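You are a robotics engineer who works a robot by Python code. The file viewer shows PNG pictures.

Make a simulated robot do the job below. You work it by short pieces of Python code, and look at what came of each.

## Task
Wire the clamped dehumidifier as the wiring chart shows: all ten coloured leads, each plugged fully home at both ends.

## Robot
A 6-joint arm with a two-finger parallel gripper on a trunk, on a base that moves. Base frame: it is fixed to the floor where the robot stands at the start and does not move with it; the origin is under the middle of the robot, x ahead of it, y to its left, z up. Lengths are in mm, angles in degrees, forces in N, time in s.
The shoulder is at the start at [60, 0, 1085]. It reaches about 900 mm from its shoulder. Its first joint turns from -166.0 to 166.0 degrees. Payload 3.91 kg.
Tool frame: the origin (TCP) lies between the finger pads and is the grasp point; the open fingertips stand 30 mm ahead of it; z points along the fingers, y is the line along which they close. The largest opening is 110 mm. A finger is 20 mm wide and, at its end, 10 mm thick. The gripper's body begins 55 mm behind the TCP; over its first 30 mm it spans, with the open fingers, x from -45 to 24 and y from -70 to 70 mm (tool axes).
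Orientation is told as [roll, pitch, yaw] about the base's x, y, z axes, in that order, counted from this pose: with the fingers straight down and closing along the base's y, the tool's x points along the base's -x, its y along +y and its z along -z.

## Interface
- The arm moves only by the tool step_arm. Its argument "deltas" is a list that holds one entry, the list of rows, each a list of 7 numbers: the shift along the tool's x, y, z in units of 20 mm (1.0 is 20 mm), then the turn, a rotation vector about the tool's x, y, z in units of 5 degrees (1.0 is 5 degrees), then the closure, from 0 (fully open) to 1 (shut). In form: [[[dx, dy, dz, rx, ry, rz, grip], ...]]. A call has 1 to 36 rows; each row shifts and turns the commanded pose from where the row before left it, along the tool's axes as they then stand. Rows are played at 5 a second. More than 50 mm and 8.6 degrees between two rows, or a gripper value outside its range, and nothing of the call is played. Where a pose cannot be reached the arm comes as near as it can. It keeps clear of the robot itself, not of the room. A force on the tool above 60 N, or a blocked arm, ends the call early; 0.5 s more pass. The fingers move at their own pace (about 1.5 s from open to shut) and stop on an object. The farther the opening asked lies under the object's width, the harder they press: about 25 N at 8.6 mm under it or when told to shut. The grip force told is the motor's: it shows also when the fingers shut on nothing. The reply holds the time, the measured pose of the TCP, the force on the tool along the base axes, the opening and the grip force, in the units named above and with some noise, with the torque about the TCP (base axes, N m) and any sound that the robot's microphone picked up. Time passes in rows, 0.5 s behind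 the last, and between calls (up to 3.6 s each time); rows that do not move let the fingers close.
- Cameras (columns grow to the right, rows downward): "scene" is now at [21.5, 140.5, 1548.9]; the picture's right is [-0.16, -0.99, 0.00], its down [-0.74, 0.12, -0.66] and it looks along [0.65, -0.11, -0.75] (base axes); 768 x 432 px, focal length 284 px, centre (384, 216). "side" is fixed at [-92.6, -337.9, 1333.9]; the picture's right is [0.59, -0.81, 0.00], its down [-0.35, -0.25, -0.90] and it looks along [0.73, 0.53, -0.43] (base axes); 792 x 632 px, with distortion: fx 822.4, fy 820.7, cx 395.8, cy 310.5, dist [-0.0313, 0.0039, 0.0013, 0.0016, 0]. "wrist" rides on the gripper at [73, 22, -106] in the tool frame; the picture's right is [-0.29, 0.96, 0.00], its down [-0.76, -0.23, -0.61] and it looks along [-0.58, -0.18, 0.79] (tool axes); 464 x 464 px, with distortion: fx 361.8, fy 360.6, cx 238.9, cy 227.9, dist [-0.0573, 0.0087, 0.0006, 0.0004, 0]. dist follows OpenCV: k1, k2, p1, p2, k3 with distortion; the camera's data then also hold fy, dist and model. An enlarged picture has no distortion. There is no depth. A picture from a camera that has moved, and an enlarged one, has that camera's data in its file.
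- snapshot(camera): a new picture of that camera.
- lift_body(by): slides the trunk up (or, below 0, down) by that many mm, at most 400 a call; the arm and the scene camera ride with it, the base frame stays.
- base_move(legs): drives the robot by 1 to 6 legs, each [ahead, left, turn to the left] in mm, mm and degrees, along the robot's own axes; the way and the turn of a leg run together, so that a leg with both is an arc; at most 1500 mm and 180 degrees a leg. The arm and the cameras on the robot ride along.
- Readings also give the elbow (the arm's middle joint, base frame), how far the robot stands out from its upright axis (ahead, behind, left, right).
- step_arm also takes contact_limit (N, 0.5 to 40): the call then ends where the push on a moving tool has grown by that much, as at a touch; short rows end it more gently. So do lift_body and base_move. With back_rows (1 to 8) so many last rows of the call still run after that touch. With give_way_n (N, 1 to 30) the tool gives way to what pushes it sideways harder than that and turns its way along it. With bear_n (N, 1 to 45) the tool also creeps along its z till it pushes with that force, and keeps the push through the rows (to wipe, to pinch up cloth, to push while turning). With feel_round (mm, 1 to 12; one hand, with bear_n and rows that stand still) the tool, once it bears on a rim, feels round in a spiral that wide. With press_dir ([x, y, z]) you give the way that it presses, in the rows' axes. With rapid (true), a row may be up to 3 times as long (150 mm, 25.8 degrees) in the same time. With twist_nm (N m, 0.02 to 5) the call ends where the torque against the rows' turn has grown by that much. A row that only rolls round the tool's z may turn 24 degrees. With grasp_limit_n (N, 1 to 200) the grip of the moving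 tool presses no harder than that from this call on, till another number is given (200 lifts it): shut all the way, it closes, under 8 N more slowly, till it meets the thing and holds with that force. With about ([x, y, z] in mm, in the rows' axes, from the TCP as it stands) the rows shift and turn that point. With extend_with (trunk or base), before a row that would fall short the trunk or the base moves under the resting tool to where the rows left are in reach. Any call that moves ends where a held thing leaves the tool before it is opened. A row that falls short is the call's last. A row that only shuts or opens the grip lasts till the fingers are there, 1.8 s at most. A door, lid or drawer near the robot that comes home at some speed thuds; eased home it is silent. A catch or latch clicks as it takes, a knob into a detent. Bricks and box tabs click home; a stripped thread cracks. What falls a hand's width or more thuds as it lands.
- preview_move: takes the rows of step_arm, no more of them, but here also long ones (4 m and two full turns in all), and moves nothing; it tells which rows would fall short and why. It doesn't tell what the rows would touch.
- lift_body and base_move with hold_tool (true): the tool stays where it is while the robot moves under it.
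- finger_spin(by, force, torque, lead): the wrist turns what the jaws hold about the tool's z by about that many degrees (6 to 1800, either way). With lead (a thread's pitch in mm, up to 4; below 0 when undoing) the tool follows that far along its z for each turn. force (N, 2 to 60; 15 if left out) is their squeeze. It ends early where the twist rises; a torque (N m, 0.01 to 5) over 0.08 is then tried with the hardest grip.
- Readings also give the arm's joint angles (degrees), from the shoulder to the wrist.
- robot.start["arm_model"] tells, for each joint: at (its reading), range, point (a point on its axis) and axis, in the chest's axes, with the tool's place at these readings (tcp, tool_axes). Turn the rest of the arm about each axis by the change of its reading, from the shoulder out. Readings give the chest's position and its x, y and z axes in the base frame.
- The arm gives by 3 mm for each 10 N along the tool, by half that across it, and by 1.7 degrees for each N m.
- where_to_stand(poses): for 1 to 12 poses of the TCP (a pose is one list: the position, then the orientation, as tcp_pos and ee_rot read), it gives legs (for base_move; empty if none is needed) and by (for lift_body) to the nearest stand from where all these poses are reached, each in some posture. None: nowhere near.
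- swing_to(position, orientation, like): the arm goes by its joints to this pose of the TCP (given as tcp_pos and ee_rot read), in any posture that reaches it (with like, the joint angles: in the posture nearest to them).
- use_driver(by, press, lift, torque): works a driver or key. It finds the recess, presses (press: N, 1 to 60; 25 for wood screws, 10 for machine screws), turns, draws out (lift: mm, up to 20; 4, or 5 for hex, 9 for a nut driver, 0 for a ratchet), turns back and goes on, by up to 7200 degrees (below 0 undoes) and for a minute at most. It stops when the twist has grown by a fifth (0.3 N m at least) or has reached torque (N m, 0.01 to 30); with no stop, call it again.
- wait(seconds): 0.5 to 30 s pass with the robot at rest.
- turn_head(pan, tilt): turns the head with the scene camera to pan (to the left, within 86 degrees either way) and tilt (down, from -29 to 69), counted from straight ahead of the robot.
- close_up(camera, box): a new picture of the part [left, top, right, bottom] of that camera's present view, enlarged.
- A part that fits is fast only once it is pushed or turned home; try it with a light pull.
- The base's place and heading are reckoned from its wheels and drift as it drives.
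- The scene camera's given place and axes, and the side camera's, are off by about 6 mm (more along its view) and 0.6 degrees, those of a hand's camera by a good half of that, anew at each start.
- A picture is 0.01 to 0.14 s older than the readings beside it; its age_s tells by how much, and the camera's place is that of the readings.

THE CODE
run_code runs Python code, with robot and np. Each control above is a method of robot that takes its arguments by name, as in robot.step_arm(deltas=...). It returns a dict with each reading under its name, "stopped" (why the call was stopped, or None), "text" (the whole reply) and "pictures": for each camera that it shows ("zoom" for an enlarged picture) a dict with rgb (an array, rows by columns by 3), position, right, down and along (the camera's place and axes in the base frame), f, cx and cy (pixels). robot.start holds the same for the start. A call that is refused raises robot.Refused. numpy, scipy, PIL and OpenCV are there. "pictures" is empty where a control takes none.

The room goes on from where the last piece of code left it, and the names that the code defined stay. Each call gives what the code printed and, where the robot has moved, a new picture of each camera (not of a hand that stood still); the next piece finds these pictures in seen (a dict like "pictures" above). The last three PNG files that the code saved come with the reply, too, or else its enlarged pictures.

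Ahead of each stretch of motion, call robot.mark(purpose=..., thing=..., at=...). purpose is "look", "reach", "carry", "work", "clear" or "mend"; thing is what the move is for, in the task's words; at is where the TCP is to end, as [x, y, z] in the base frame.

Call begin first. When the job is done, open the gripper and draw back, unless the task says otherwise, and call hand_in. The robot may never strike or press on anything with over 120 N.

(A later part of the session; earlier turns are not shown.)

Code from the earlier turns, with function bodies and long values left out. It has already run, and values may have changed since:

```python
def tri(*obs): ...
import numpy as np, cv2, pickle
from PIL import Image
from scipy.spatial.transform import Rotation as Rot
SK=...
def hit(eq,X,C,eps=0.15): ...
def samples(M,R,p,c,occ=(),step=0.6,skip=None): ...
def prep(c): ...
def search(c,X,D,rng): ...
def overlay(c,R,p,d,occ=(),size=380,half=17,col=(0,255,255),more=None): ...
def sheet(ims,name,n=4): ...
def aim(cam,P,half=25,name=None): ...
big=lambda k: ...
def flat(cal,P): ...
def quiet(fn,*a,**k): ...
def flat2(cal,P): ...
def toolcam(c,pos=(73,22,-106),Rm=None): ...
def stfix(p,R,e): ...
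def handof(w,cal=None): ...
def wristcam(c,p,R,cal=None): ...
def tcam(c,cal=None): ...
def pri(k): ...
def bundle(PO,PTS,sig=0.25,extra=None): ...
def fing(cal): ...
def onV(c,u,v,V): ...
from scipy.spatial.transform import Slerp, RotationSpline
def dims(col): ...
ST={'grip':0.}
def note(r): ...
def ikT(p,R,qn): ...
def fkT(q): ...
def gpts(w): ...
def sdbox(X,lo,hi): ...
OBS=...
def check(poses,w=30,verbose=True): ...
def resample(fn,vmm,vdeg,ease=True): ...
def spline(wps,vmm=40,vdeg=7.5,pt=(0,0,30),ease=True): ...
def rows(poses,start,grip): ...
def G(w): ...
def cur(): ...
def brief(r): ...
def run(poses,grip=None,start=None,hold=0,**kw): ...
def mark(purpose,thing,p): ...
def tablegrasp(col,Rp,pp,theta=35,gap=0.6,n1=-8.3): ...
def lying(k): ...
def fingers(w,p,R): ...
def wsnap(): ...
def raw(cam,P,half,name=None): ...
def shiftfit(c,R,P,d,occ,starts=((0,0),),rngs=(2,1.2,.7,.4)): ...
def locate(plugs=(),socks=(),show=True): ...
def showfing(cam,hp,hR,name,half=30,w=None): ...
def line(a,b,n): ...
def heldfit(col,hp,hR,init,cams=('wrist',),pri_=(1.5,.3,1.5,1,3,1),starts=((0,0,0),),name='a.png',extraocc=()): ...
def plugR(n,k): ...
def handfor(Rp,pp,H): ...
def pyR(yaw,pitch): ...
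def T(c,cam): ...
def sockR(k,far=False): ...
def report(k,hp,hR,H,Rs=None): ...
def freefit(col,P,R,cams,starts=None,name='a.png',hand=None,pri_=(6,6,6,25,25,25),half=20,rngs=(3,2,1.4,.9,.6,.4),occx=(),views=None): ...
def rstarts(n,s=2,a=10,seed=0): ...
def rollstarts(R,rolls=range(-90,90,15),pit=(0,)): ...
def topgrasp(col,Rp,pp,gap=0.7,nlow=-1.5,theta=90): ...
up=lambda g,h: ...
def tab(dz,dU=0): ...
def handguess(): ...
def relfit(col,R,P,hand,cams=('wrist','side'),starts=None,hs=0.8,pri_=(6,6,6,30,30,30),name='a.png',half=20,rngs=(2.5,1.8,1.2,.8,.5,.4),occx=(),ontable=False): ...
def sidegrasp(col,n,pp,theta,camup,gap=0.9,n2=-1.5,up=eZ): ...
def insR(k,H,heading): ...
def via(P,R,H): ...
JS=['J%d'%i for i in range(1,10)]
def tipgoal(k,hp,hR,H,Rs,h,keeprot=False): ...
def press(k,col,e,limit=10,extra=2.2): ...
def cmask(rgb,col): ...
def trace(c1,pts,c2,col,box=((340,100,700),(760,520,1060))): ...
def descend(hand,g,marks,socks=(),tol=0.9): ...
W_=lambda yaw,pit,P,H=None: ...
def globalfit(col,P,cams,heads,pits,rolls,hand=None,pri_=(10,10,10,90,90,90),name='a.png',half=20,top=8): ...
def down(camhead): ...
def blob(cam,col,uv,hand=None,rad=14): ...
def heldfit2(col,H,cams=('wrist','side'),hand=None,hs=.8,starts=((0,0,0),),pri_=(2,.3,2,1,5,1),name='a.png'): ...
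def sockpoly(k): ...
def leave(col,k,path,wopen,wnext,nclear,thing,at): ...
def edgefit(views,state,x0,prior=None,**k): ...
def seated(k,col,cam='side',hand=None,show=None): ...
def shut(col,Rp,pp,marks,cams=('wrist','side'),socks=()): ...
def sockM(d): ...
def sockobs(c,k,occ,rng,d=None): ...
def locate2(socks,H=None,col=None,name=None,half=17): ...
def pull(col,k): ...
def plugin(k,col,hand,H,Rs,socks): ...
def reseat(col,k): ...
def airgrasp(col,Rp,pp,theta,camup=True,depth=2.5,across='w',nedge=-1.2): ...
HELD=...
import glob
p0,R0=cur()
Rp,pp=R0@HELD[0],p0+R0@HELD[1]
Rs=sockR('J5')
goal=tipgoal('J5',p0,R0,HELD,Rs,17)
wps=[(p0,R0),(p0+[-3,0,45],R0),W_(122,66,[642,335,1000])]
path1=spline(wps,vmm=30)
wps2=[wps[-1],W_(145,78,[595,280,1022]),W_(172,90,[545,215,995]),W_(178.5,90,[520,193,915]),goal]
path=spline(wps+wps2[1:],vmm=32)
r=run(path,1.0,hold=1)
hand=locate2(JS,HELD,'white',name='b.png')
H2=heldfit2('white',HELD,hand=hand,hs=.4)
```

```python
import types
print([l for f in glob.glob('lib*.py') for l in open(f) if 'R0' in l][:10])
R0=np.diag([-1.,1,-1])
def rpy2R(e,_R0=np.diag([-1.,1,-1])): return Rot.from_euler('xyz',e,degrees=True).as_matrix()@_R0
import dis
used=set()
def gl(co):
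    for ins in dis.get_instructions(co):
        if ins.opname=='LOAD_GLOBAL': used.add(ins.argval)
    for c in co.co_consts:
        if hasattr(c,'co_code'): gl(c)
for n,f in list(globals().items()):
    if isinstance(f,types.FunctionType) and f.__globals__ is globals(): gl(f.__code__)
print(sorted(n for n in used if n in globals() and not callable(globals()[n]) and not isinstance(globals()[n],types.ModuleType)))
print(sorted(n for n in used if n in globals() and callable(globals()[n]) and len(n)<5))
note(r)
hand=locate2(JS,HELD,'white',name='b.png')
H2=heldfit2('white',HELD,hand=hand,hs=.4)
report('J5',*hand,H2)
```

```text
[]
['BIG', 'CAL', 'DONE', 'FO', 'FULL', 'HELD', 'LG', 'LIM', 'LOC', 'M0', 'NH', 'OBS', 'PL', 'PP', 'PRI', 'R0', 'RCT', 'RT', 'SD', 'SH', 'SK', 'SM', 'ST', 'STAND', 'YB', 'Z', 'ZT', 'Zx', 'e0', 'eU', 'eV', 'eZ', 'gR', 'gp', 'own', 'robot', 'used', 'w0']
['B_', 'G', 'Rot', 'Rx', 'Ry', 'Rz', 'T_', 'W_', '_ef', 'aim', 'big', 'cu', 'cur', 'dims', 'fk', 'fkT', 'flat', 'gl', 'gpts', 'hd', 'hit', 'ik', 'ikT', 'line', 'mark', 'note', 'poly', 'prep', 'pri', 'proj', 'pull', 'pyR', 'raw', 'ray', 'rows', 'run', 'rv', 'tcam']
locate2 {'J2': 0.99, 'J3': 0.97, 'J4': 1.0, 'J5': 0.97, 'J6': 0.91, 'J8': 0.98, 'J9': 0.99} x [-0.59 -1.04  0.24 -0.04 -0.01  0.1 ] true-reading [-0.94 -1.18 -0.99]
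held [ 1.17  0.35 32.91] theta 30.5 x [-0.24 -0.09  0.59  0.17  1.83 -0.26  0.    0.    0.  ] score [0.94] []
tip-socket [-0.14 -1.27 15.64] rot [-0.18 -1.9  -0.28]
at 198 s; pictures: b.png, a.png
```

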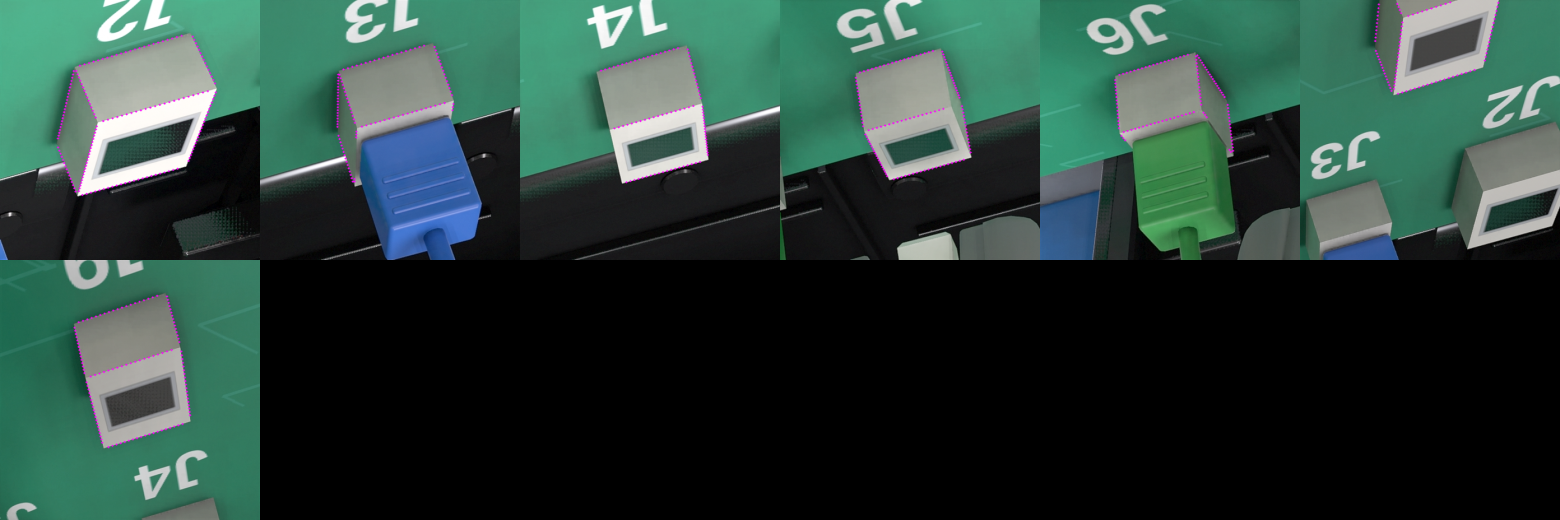

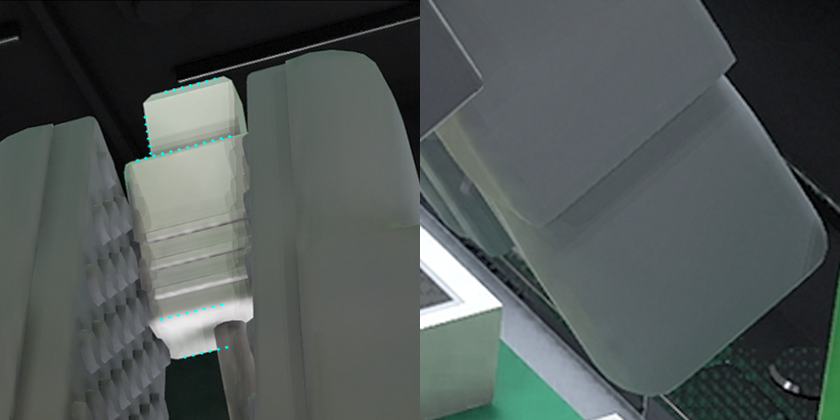

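```python
HELD=H2
snap=plugin('J5','white',hand,HELD,sockR('J5'),JS); print(snap)
```

```text
tip-socket [-0.14 -1.27 15.64] rot [-0.18 -1.9  -0.28]
t 199.6 p [501.8 191.5 878.7] F [-0.65  0.9   0.3 ] w 10.8 gf 24.7 q [ 49.  23. 109.  43.  35. -82.] stopped: None
  err [-0.11  1.2   2.69] rot [ 0.15 -0.25 -0.01]
locate2 {'J2': 0.99, 'J3': 0.96, 'J4': 0.99, 'J5': 0.87, 'J6': 0.94, 'J8': 0.98, 'J9': 0.98} x [-0.28 -0.09  0.36  0.04  0.01  0.1 ] true-reading [ 0.2  -0.98 -0.91]
tip-socket [0.23 0.33 4.44] rot [ 0.12 -0.23  0.11]
t 200.4 p [501.57 190.32 875.7 ] F [-0.48 -0.17  0.4 ] w 10.8 gf 24.8 q [ 49.  23. 108.  42.  35. -81.] stopped: None
  err [-0.35  0.02 -0.31] rot [0.33 0.14 0.1 ]
locate2 {'J2': 0.98, 'J3': 0.97, 'J4': 0.99, 'J5': 0.87, 'J6': 0.93, 'J8': 0.98, 'J9': 0.98} x [-0.41  0.49  0.58  0.01  0.04  0.04] true-reading [ 0.2  -0.03  0.15]
tip-socket [-0.28  0.14  2.38] rot [0.19 0.22 0.09]
t 204.7 p [500.34 191.22 867.7 ] F [-3.58 -0.03  1.4 ] w 10.8 gf 25.2 q [ 49.  25. 109.  44.  33. -84.] stopped: stopped in row 18: the force on the tool changed by as much as was asked; the commanded pose now lies on the row's line, as far along as the tool got heard: snap
  err [-1.45  1.01  7.18] rot [-0.  -0.1  0. ]
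t 206.2 p [500.42 191.27 867.8 ] F [-0.88 -1.45  2.  ] w 10.8 gf 25.0 q [ 49.  25. 109.  44.  34. -83.] stopped: stopped in row 5: the force on the tool changed by as much as was asked; the commanded pose now lies on the row's line, as far along as the tool got
  err [ 0.09  0.05 -4.32] rot [ 0.   0.1 -0.1]
pull: moved [0.09 0.05 0.1 ]
locate2 {'J2': 0.99, 'J3': 0.97, 'J4': 1.0, 'J5': 0.86, 'J6': 0.97, 'J8': 0.98, 'J9': 0.96} x [-0.52 -0.93 -0.79  0.01  0.01  0.1 ] true-reading [ 0.55 -1.24 -0.89]
tip-socket [-1.08 -0.09 -6.56] rot [0.21 0.23 0.15]
J5 white wrist gap 0.13 [-0.05  0.    0.13 -0.45  0.67 -0.37] score 0.89
True
at 206 s; pictures: scene, wrist, side, a.png
```

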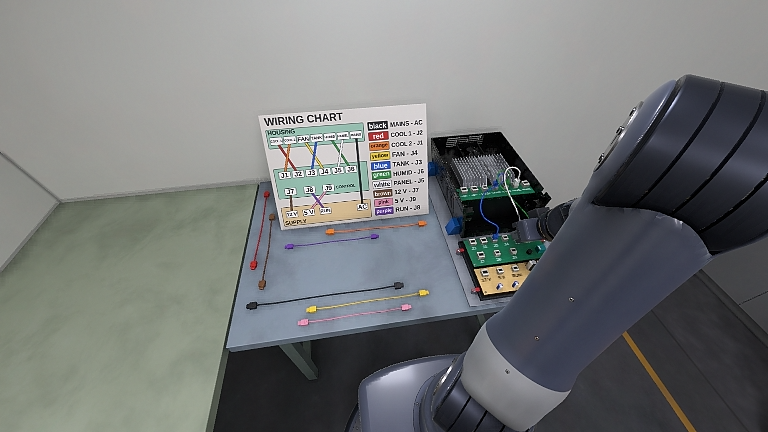

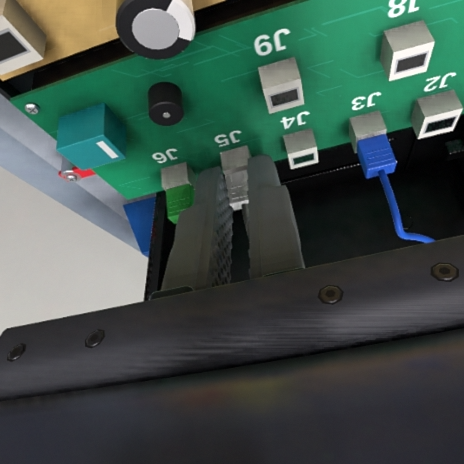

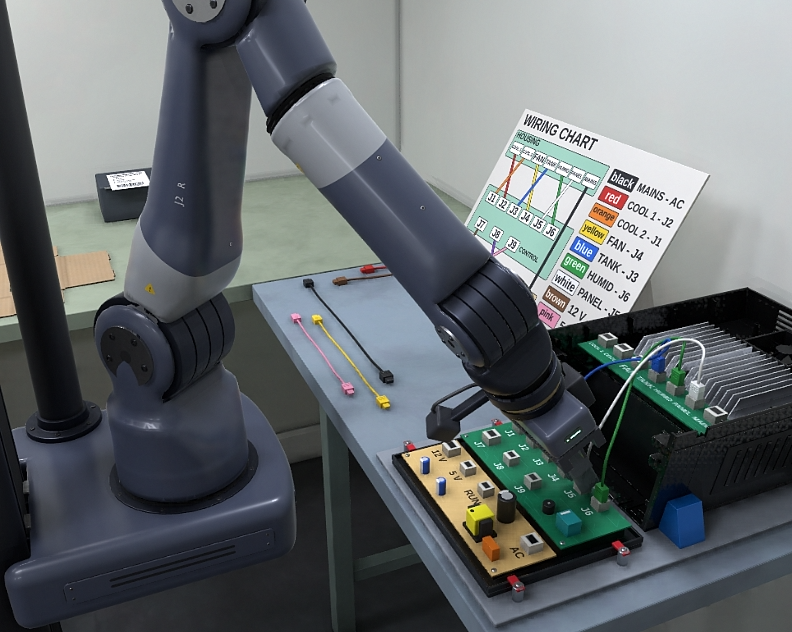

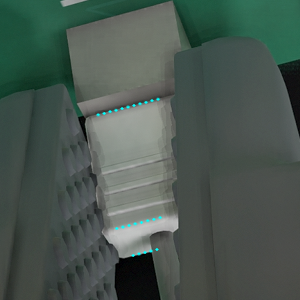

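```python
r=reseat('white','J5')
hand=locate2(JS,HELD,'white'); Image.fromarray(seated('J5','white','wrist',hand)).save('a.png')
p0,R0_=cur()
Rp,pp=lying('yellowA'); gp,gR=tablegrasp('yellow',Rp,pp)
pre=(gp+[0,0,14]-4*gR[:,2],gR)
a=(p0-24*R0_[:,2]+[0,0,8],R0_)
mid=(np.array([445,300,925.]),Slerp([0,1],Rot.from_matrix([R0_,gR]))(0.4).as_matrix())
mid2=(pre[0]+[0,-25,45],Slerp([0,1],Rot.from_matrix([R0_,gR]))(0.9).as_matrix())
path=line((p0,R0_),a,2)+spline([a,(a[0]+[-18,6,22],R0_),mid,mid2,pre],vmm=36)
check(path,19)
```

```text
t 207.5 p [500.42 191.27 867.8 ] F [-0.63  0.67  1.1 ] w 10.8 gf 25.4 q [ 49.  25. 109.  44.  34. -83.] stopped: stopped in row 4: the force on the tool changed by as much as was asked; the commanded pose now lies on the row's line, as far along as the tool got
  err [0. 0. 6.] rot [-0.  0.  0.]
locate2 {'J2': 0.99, 'J3': 0.97, 'J4': 1.0, 'J5': 0.86, 'J6': 0.98, 'J8': 0.98, 'J9': 0.95} x [-0.54 -0.93 -0.77  0.01  0.01  0.09] true-reading [ 0.53 -1.24 -0.91]
J5 white wrist gap 0.13 [-0.06  0.    0.13 -0.36  0.75 -0.39] score 0.89
21 rows; q end [-39.  35. 117. -41.  75. -22.] margin 31 max dq [8. 6. 3. 9. 4. 6.] J6 [36. 76.] {'table': (16.9, 'tip', 20), 'boards': (24.2, 'tip', 0)}
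at 208 s; pictures: scene, wrist, side, a.png
```

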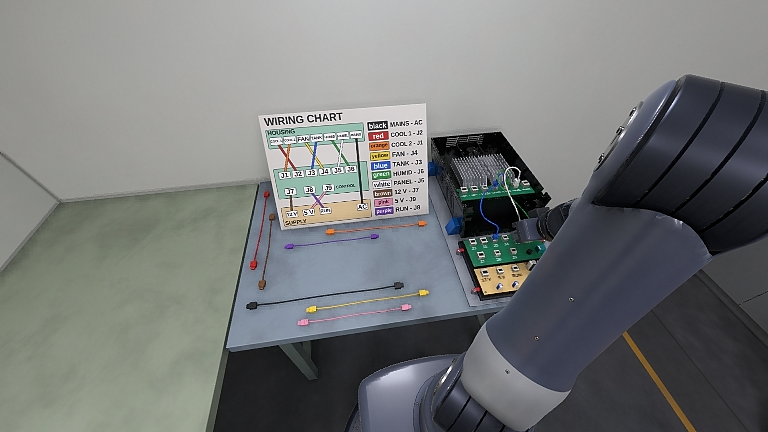

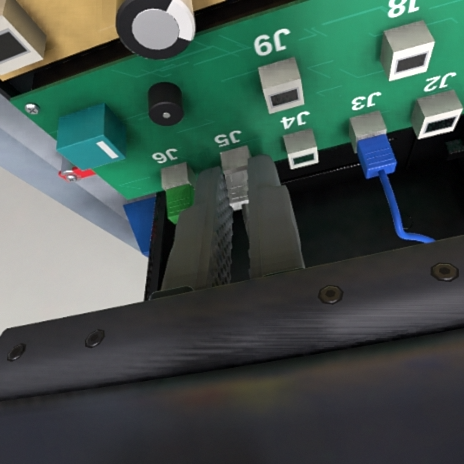

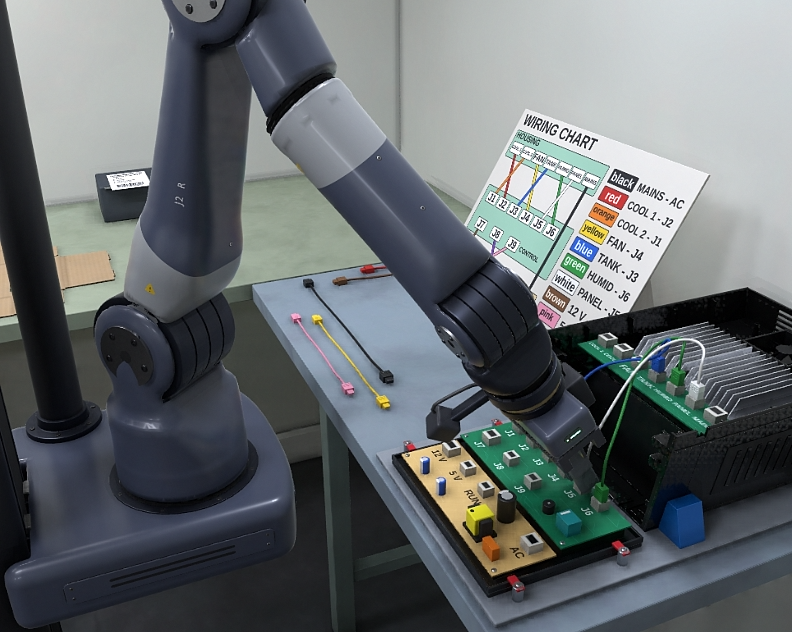

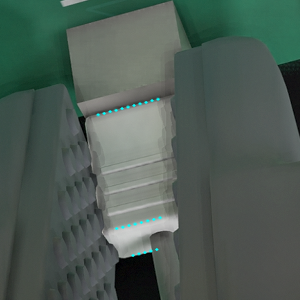

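```python
r=leave('white','J5',path,16,19,4,'yellow lead, near plug',gp)
marks=['yellowA','pinkA','blackA']
hand=locate(marks,['12V','5V','RUN','J7','J8','J9','J1','J2'])
Image.fromarray(seated('J5','white','side')).save('b.png')
```

```text
t 209.7 p [467.09 201.07 918.4 ] F [ 0.29 -0.29 -0.3 ] w 15.6 gf 0.0 q [ 53.  14. 111.  37.  41. -78.] stopped: None
  err [ 0.87 -0.63 -0.8 ] rot [-0.13 -0.21  0.21]
t 213.7 p [421.39 485.4  840.2 ] F [ 0.29 -0.29 -0.1 ] w 19.2 gf 0.1 q [-39.  35. 117. -42.  74. -22.] stopped: None
  err [-0.56  0.9  -0.99] rot [-0.2  -0.05  0.35]
used ['yellowA'] res 0.0038406899450431483 true-reading [ 1.39 -0.63 -2.08] [-0.07 -0.09  0.02]
J5 white side gap -0.33 [ 0.32 -0.05 -0.33  0.8   2.24  1.01] score 0.85
at 214 s; pictures: scene, wrist, side, a.png, b.png
```

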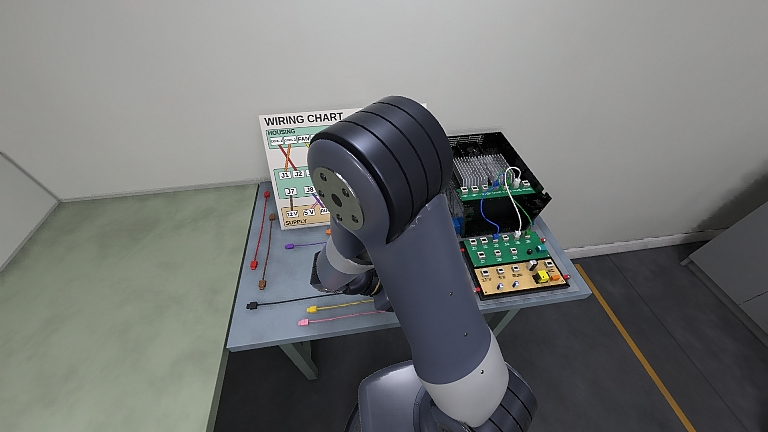

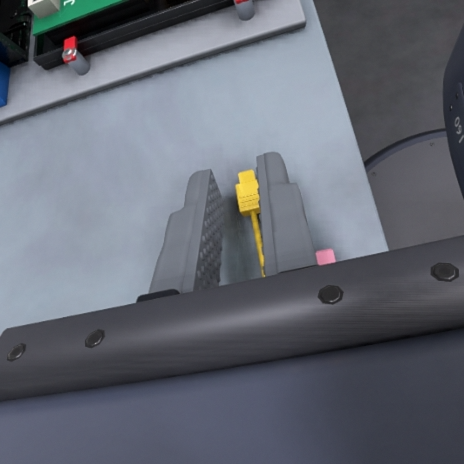

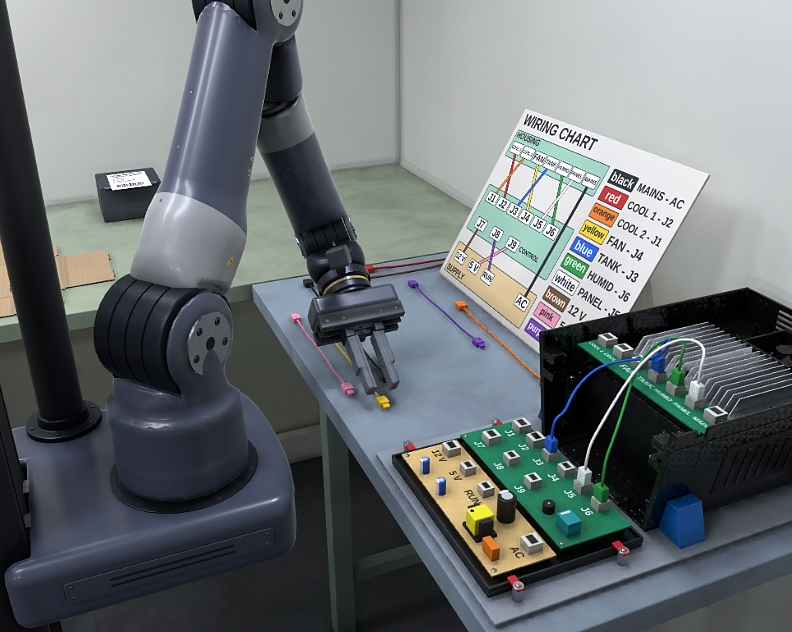

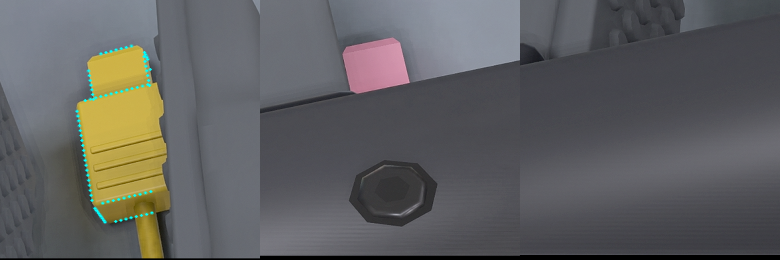

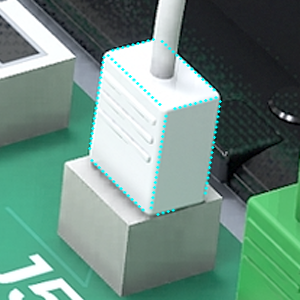

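```python
Rn,Pn,hp,hR=relfit('yellow',Rp,pp,hand,cams=('wrist','side'),pri_=(.5,.5,.1,.3,.3,1),hs=1.5,rngs=(1.5,1.,.6,.4))
print(hp-hand[0],Pn-pp)
showfing('side',hp,hR,'b.png')
```

```text
plug [421.42 454.18 802.58] ypr [-90.85   0.98   0.07] hand shift [-0.03  0.28  0.47] score [0.9  0.91] []
[-0.03  0.28  0.47] [ 0.04  0.09 -0.02]
at 214 s; pictures: a.png, b.png
```

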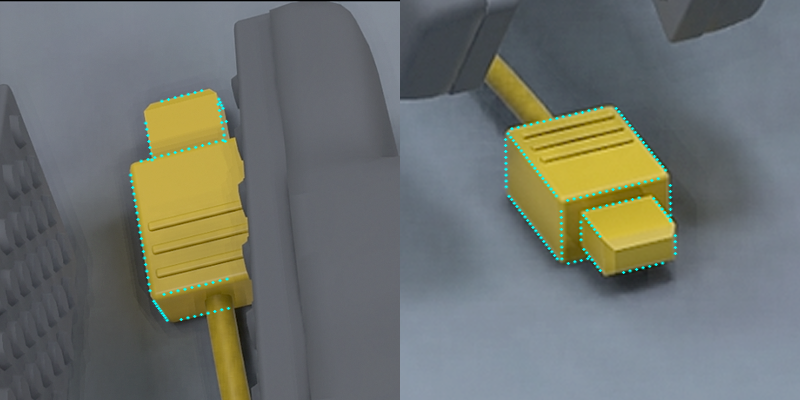

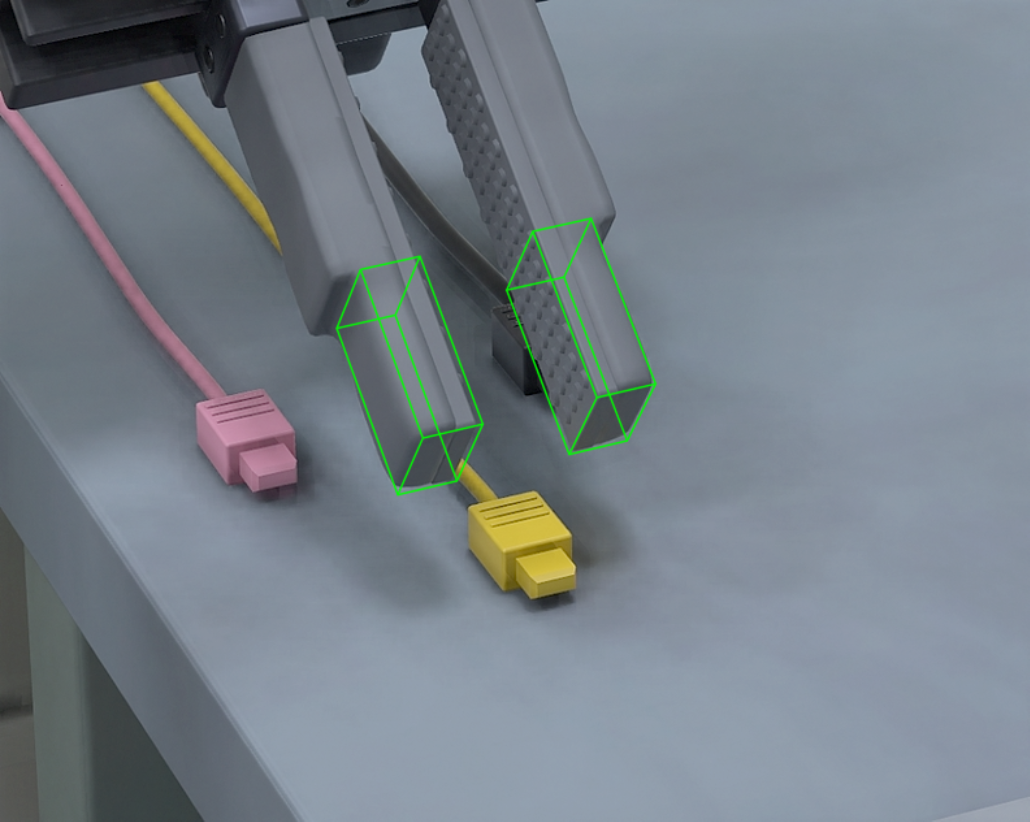

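```python
hp,hR,e=descend((hp,hR),(gp,gR),['yellowA'])
```

```text
t 215.5 p [422.69 479.67 824.6 ] F [-0.1   0.17 -0.4 ] w 19.2 gf 0.0 q [-38.  38. 117. -43.  72. -20.] stopped: None
  err [ 0.8  -1.56  0.  ] rot [-0.3  -0.05 -0.25]
used ['yellowA'] res 0.006763983860246588 true-reading [ 0.84 -0.05 -1.14] [-0.02  0.02  0.15]
off [ 1.64 -1.61 -1.43] in tool [-0.27 -1.67  2.12]
at 216 s; pictures: scene, wrist, side, 1041_zoom.png
```

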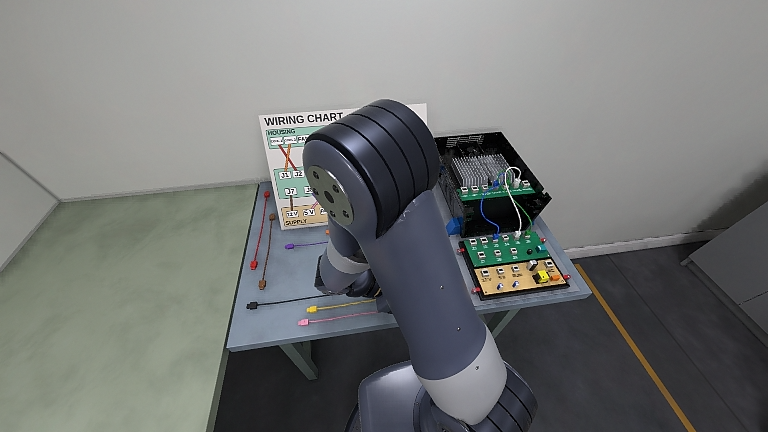

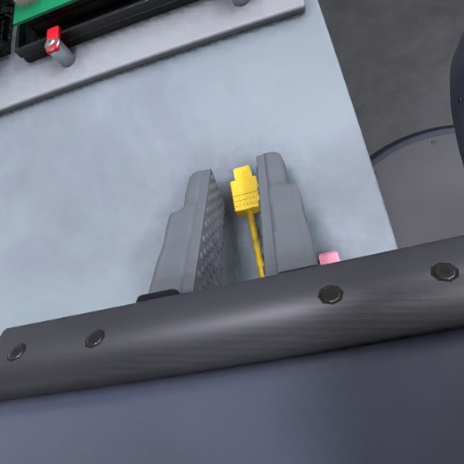

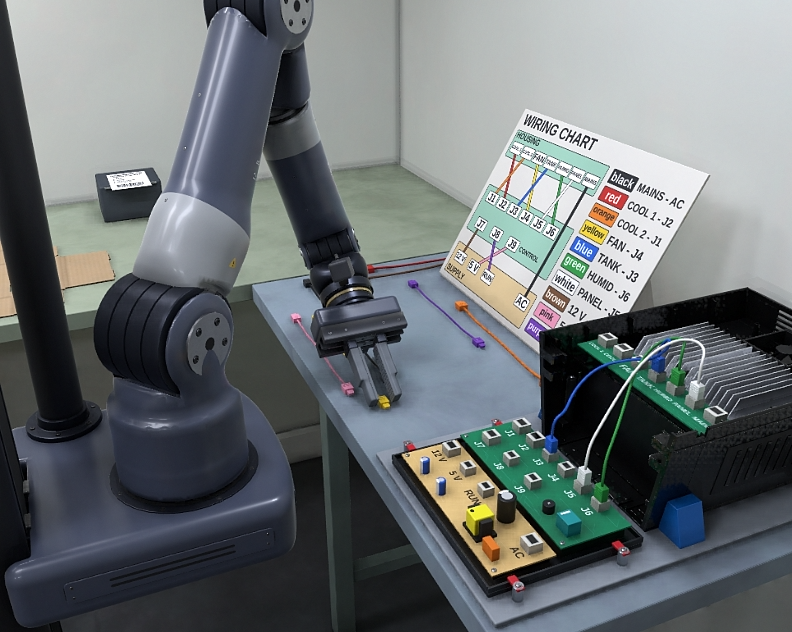

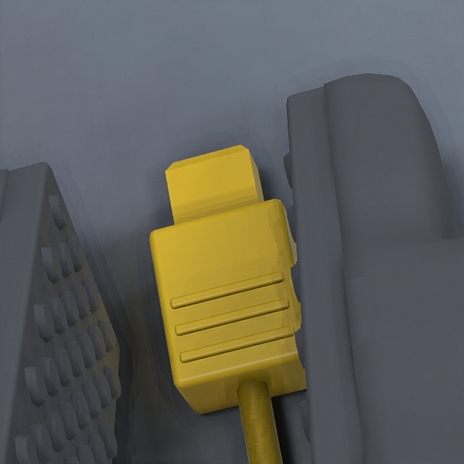

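```python
tg=(hp+np.array([-1.2,1.6,0.5]),hR)
r=run([tg]*4,[G(19),1,1,1],start=(hp,hR))
hp,hR=locate([],['J1','J7','12V'],show=False) if False else handguess()
H0=(gR.T@Rp,gR.T@(pp-gp))
HELD=heldfit2('yellow',H0,hand=(hp,hR),hs=1.,pri_=(1.5,.3,.5,1,2,1))
def edgegap(H,col):
    ks=7.55 if dims(col)[1]>13 else 6.35
    n,k=H[0][:,0],H[0][:,2]
    if abs(k[1])>.7: k=H[0][:,1]
    xs=np.linspace(-10,10,201); X=np.c_[xs,0*xs,30+0*xs]-H[1]; ok=np.abs(X@k)<=ks
    print('finger end stands %.1f behind the plug face'%(-(X@n)[ok].max()))
edgegap(HELD,'yellow')
```

```text
t 216.6 p [421.64 481.83 826.6 ] F [ 0.16 -2.23  1.5 ] w 11.0 gf 25.3 q [-38.  38. 117. -42.  72. -20.] stopped: None
  err [-0.69  0.62  2.64] rot [ 0.22  0.03 -0.13]
held [-2.53  0.05 34.81] theta 34.2 x [-0.08 -0.05  0.27 -0.14  0.79  0.46  0.09  0.38 -0.2 ] score [0.87 0.93] []
finger end stands 1.5 behind the plug face
at 217 s; pictures: scene, wrist, side, a.png
```

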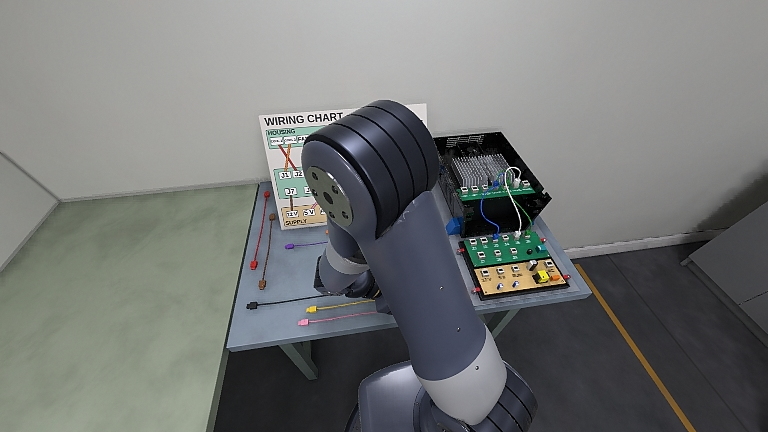

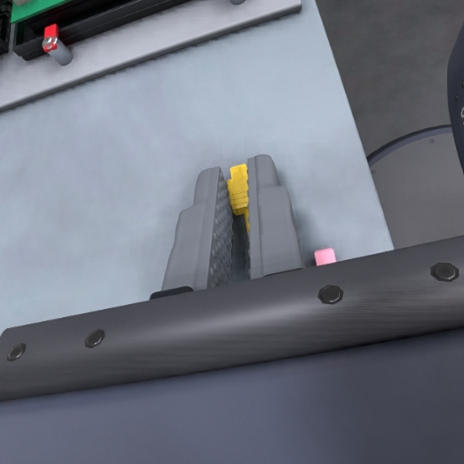

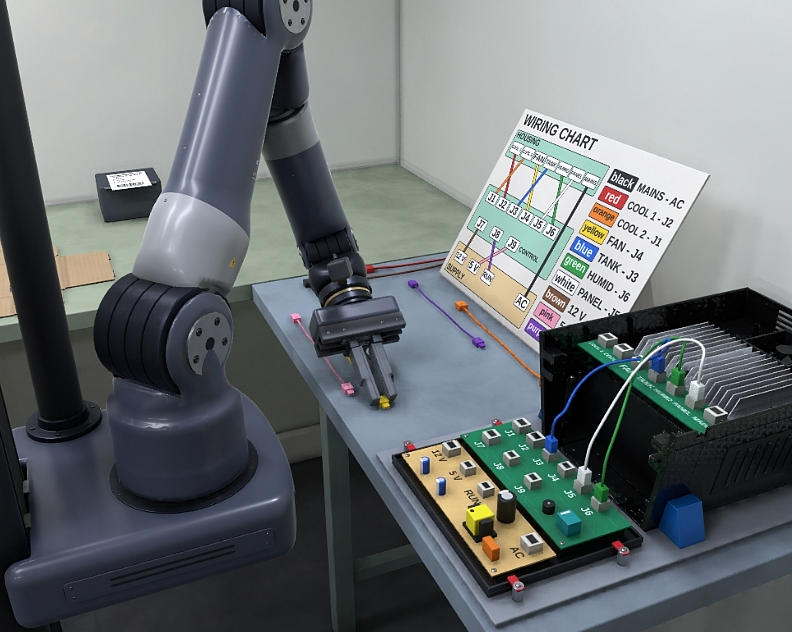

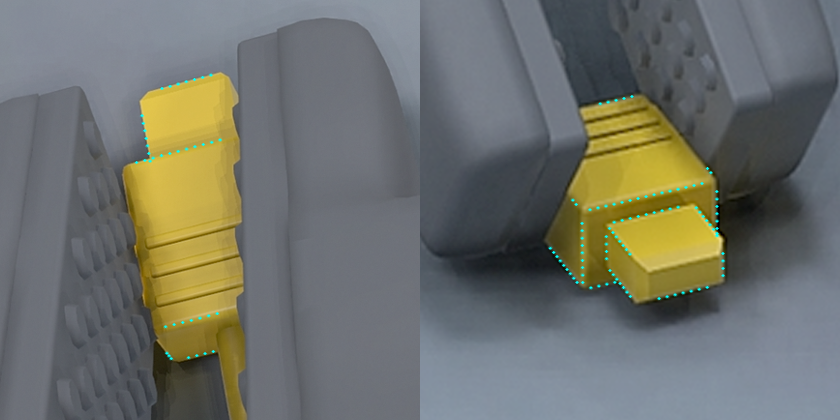

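```python
p0,R0_=cur()
goal=tipgoal('J4',p0,R0_,HELD,sockR('J4'),15)
wps=[(p0,R0_),W_(-91,8,[421,446,822]),W_(-93,38,[421,385,856]),W_(-112,68,[428,300,868]),W_(-150,85,[470,240,870]),W_(-178,90,[509,220,866]),goal]
path=spline(wps,vmm=30)
Q=check(path,11)
if Q is not None:
    mark('carry','yellow plug to J4',goal[0])
    r=run(path,1.0,hold=1)
    hand=locate2(JS,HELD,'yellow',name='b.png')
    H2=heldfit('yellow',*hand,HELD,pri_=(.5,.3,.5,1,2,1)); print(H2[1])
    report('J4',*hand,H2)
```

```text
22 rows; q end [ 48.  19. 114.  50.  33. -87.] margin 28 max dq [10.  8.  3.  9.  6. 14.] J6 [33. 71.] {'table': (9.2, 'tip', 0), 'boards': (29.2, 'tip', 21), 'caps': (24.3, 'tip', 16)}
t 221.4 p [496.49 217.76 886.2 ] F [ 0.7 -0.4 -0.3] w 11.1 gf 25.8 q [ 48.  19. 114.  50.  33. -88.] stopped: None
  err [-0.19 -1.73 -0.6 ] rot [0.13 0.2  0.03]
locate2 {'J1': 0.98, 'J2': 0.99, 'J3': 1.0, 'J4': 0.99, 'J5': 0.96, 'J6': 0.99, 'J7': 0.99, 'J8': 0.96, 'J9': 0.97} x [-0.68 -0.11  0.06  0.01 -0.07  0.02] true-reading [-0.16 -0.17 -0.77]
held: shift n,w,k / rot [-0.36 -0.15  0.72 -0.03 -0.13  0.27] score [0.97]
[-2.13  0.2  34.11]
tip-socket [-1.17 -1.69 13.94] rot [-0.23  0.27  0.16]
at 222 s; pictures: scene, wrist, side, b.png, a.png
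```

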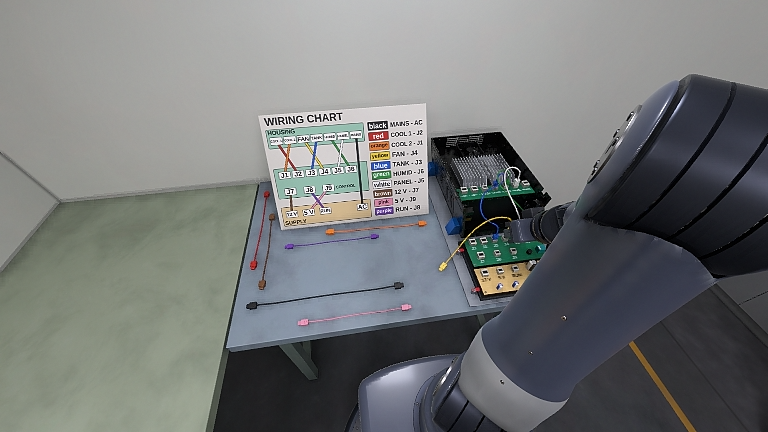

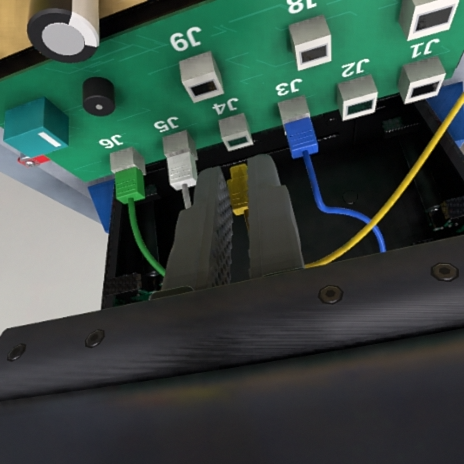

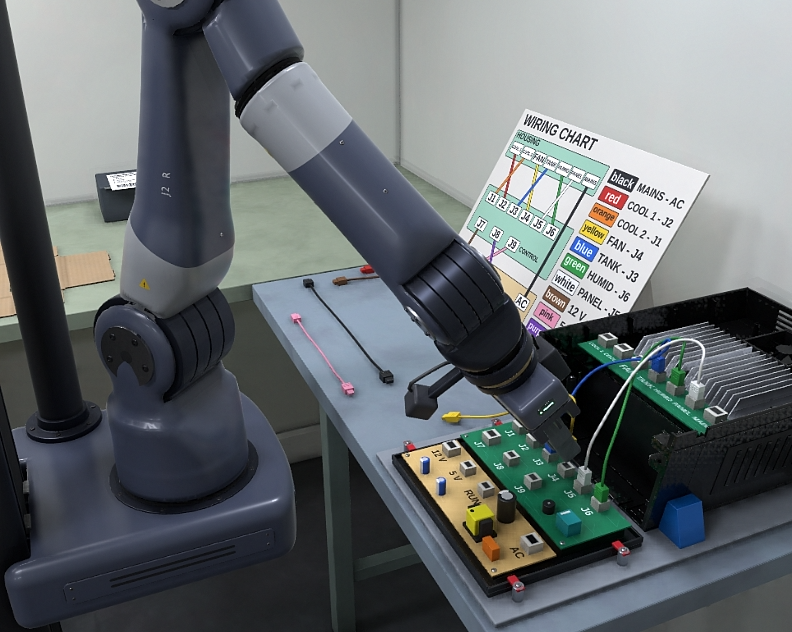

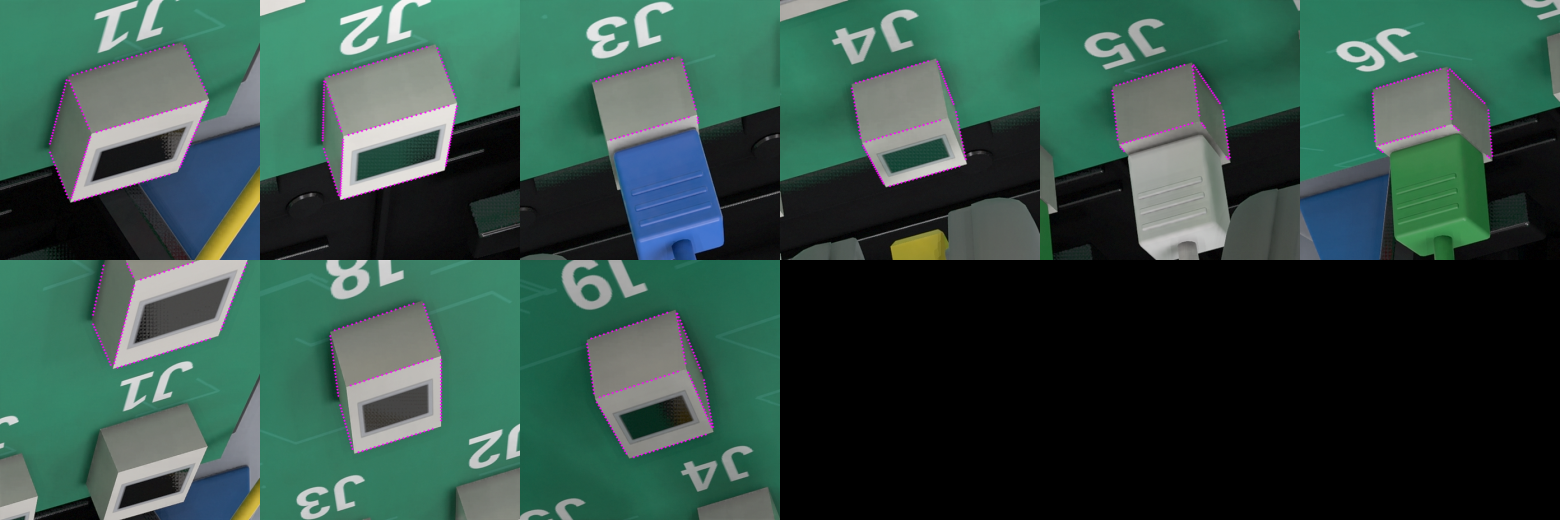

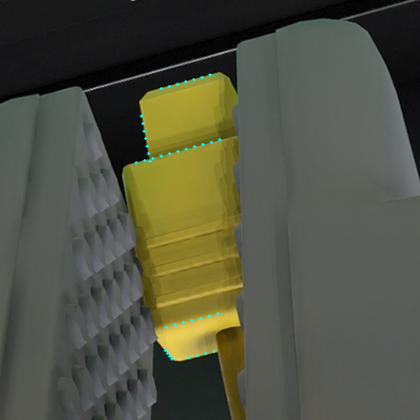

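```python
HELD=(HELD[0],0.6*HELD[1]+0.4*H2[1])
snap=plugin('J4','yellow',hand,HELD,sockR('J4'),JS); print(snap)
```

```text
tip-socket [-0.72 -1.76 13.73] rot [0.04 0.13 0.13]
t 222.8 p [497.08 220.89 876.1 ] F [-0.02 -0.94 -0.2 ] w 11.1 gf 24.9 q [ 48.  21. 115.  53.  31. -90.] stopped: None
  err [0.11 1.47 1.84] rot [ 0.2  -0.   -0.12]
locate2 {'J1': 0.98, 'J2': 0.98, 'J3': 0.98, 'J4': 0.93, 'J5': 0.99, 'J6': 0.98, 'J7': 0.98, 'J8': 0.96, 'J9': 0.95} x [-0.06 -0.02  0.32 -0.02  0.04  0.22] true-reading [ 0.35 -0.61 -1.43]
tip-socket [0.38 0.9  2.97] rot [0.04 0.12 0.04]
t 227.0 p [496.48 219.15 864.2 ] F [-0.01  0.81  1.7 ] w 11.0 gf 24.9 q [ 48.  22. 116.  57.  30. -95.] stopped: stopped in row 18: the force on the tool changed by as much as was asked; the commanded pose now lies on the row's line, as far along as the tool got heard: snap
  err [-0.29 -1.03  3.87] rot [-0.01 -0.3  -0.1 ]
t 229.0 p [496.66 219.25 864.5 ] F [-0.54  0.72 -0.1 ] w 11.0 gf 24.8 q [ 48.  22. 115.  56.  30. -94.] stopped: stopped in row 8: the force on the tool changed by as much as was asked; the commanded pose now lies on the row's line, as far along as the tool got
  err [ 0.17  0.1  -4.21] rot [-0.07  0.3   0.04]
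pull: moved [0.17 0.1  0.3 ]
locate2 {'J1': 0.99, 'J2': 0.98, 'J3': 0.99, 'J4': 0.94, 'J5': 0.98, 'J6': 0.99, 'J7': 0.98, 'J8': 0.96, 'J9': 0.89} x [-0.98 -0.22  0.14  0.01  0.02  0.01] true-reading [ 0.14 -0.13 -0.07]
tip-socket [-0.2  -0.36 -7.23] rot [ 0.03  0.03 -0.2 ]
J4 yellow wrist gap 0.13 [-0.11 -0.21  0.13  0.39 -0.56  0.43] score 0.97
True
at 229 s; pictures: scene, wrist, side, a.png
```

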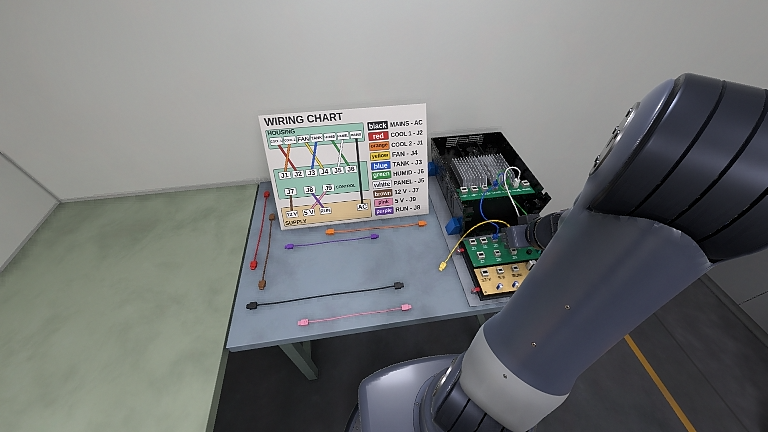

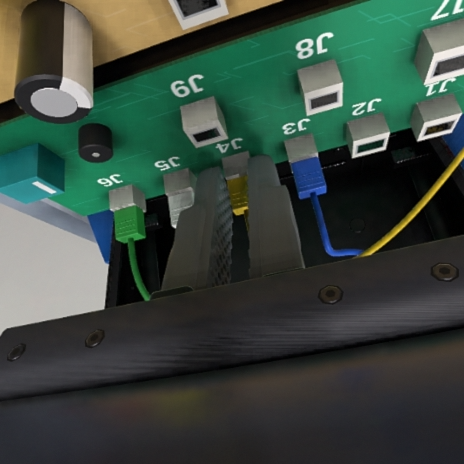

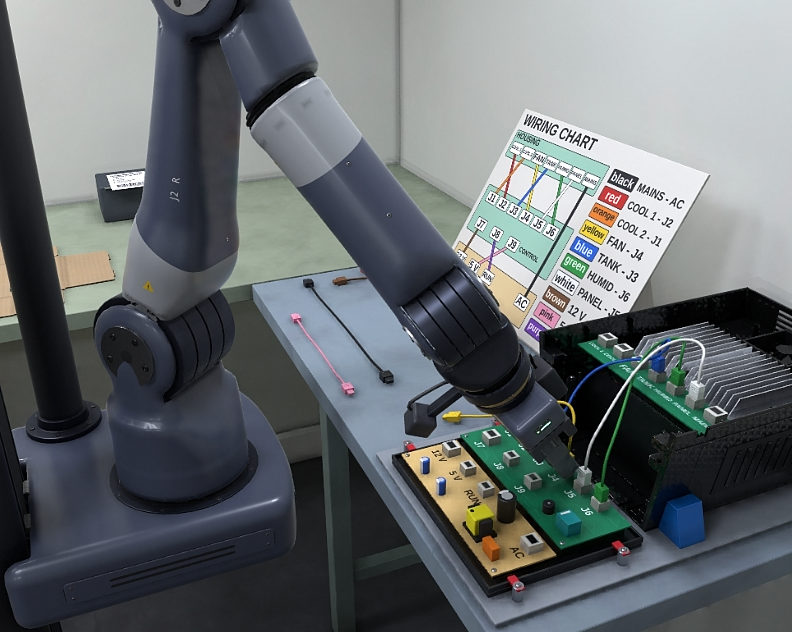

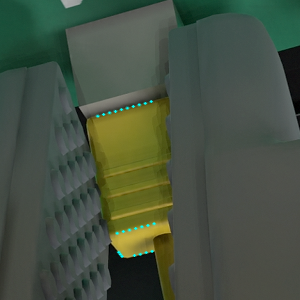

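```python
r=reseat('yellow','J4')
hand=locate2(JS,HELD,'yellow'); seated('J4','yellow','wrist',hand)
P,res=tri(blob('scene','yellow',(443,266)),blob('side','yellow',(452,417))); print(P,res)
Rf,Pf=globalfit('yellow',P,('side','scene'),(105,130,155),(0,),(-45,0,45,90),pri_=(6,6,6,40,40,40))
```

```text
t 230.8 p [496.57 219.2  864.2 ] F [0.28 0.51 1.1 ] w 11.0 gf 25.2 q [ 48.  22. 115.  57.  30. -95.] stopped: stopped in row 6: the force on the tool changed by as much as was asked; the commanded pose now lies on the row's line, as far along as the tool got
  err [-0.09 -0.05  5.7 ] rot [ 0.07 -0.3  -0.04]
locate2 {'J1': 0.99, 'J2': 0.99, 'J3': 0.99, 'J4': 0.94, 'J5': 0.97, 'J6': 0.99, 'J7': 0.98, 'J8': 0.95, 'J9': 0.89} x [-0.4  -0.12  0.54 -0.    0.03  0.04] true-reading [ 0.09 -0.12 -0.03]
J4 yellow wrist gap -0.05 [-0.08 -0.17 -0.05  0.61 -0.94  0.51] score 0.98
[481.43 392.33 804.86] [0.7, 0.7]
[0.84 0.66] [478.86 397.07 802.67] [132.06  15.54  -0.66] n [-0.65  0.72 -0.27] w [-0.74 -0.67 -0.01]
[0.79 0.39] [478.67 396.88 802.8 ] [133.45  15.09  -0.01] n [-0.66  0.7  -0.26] w [-0.73 -0.69 -0.  ]
[0.53 0.39] [479.14 396.83 802.53] [129.33  18.39 -59.47] n [-0.6   0.73 -0.32] w [-0.22 -0.53 -0.82]
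[0.5  0.24] [476.13 395.21 804.35] [153.86   3.04 -54.92] n [-0.9   0.44 -0.05] w [-0.21 -0.54 -0.82]
[0.5  0.19] [476.05 395.39 804.24] [154.74   2.55  60.98] n [-0.9   0.43 -0.04] w [-0.24 -0.42  0.87]
[0.21 0.45] [478.58 397.67 802.57] [132.43   5.16  46.93] n [-0.67  0.74 -0.09] w [-0.55 -0.41  0.73]
[0.32 0.29] [477.52 397.05 802.98] [134.81   7.83  73.65] n [-0.7   0.7  -0.14] w [-0.29 -0.11  0.95]
[0.28 0.26] [478.99 398.08 804.58] [120.49 -10.89 -45.32] n [-0.5   0.85  0.19] w [-0.67 -0.24 -0.7 ]
at 231 s; pictures: scene, wrist, side, a.png
```

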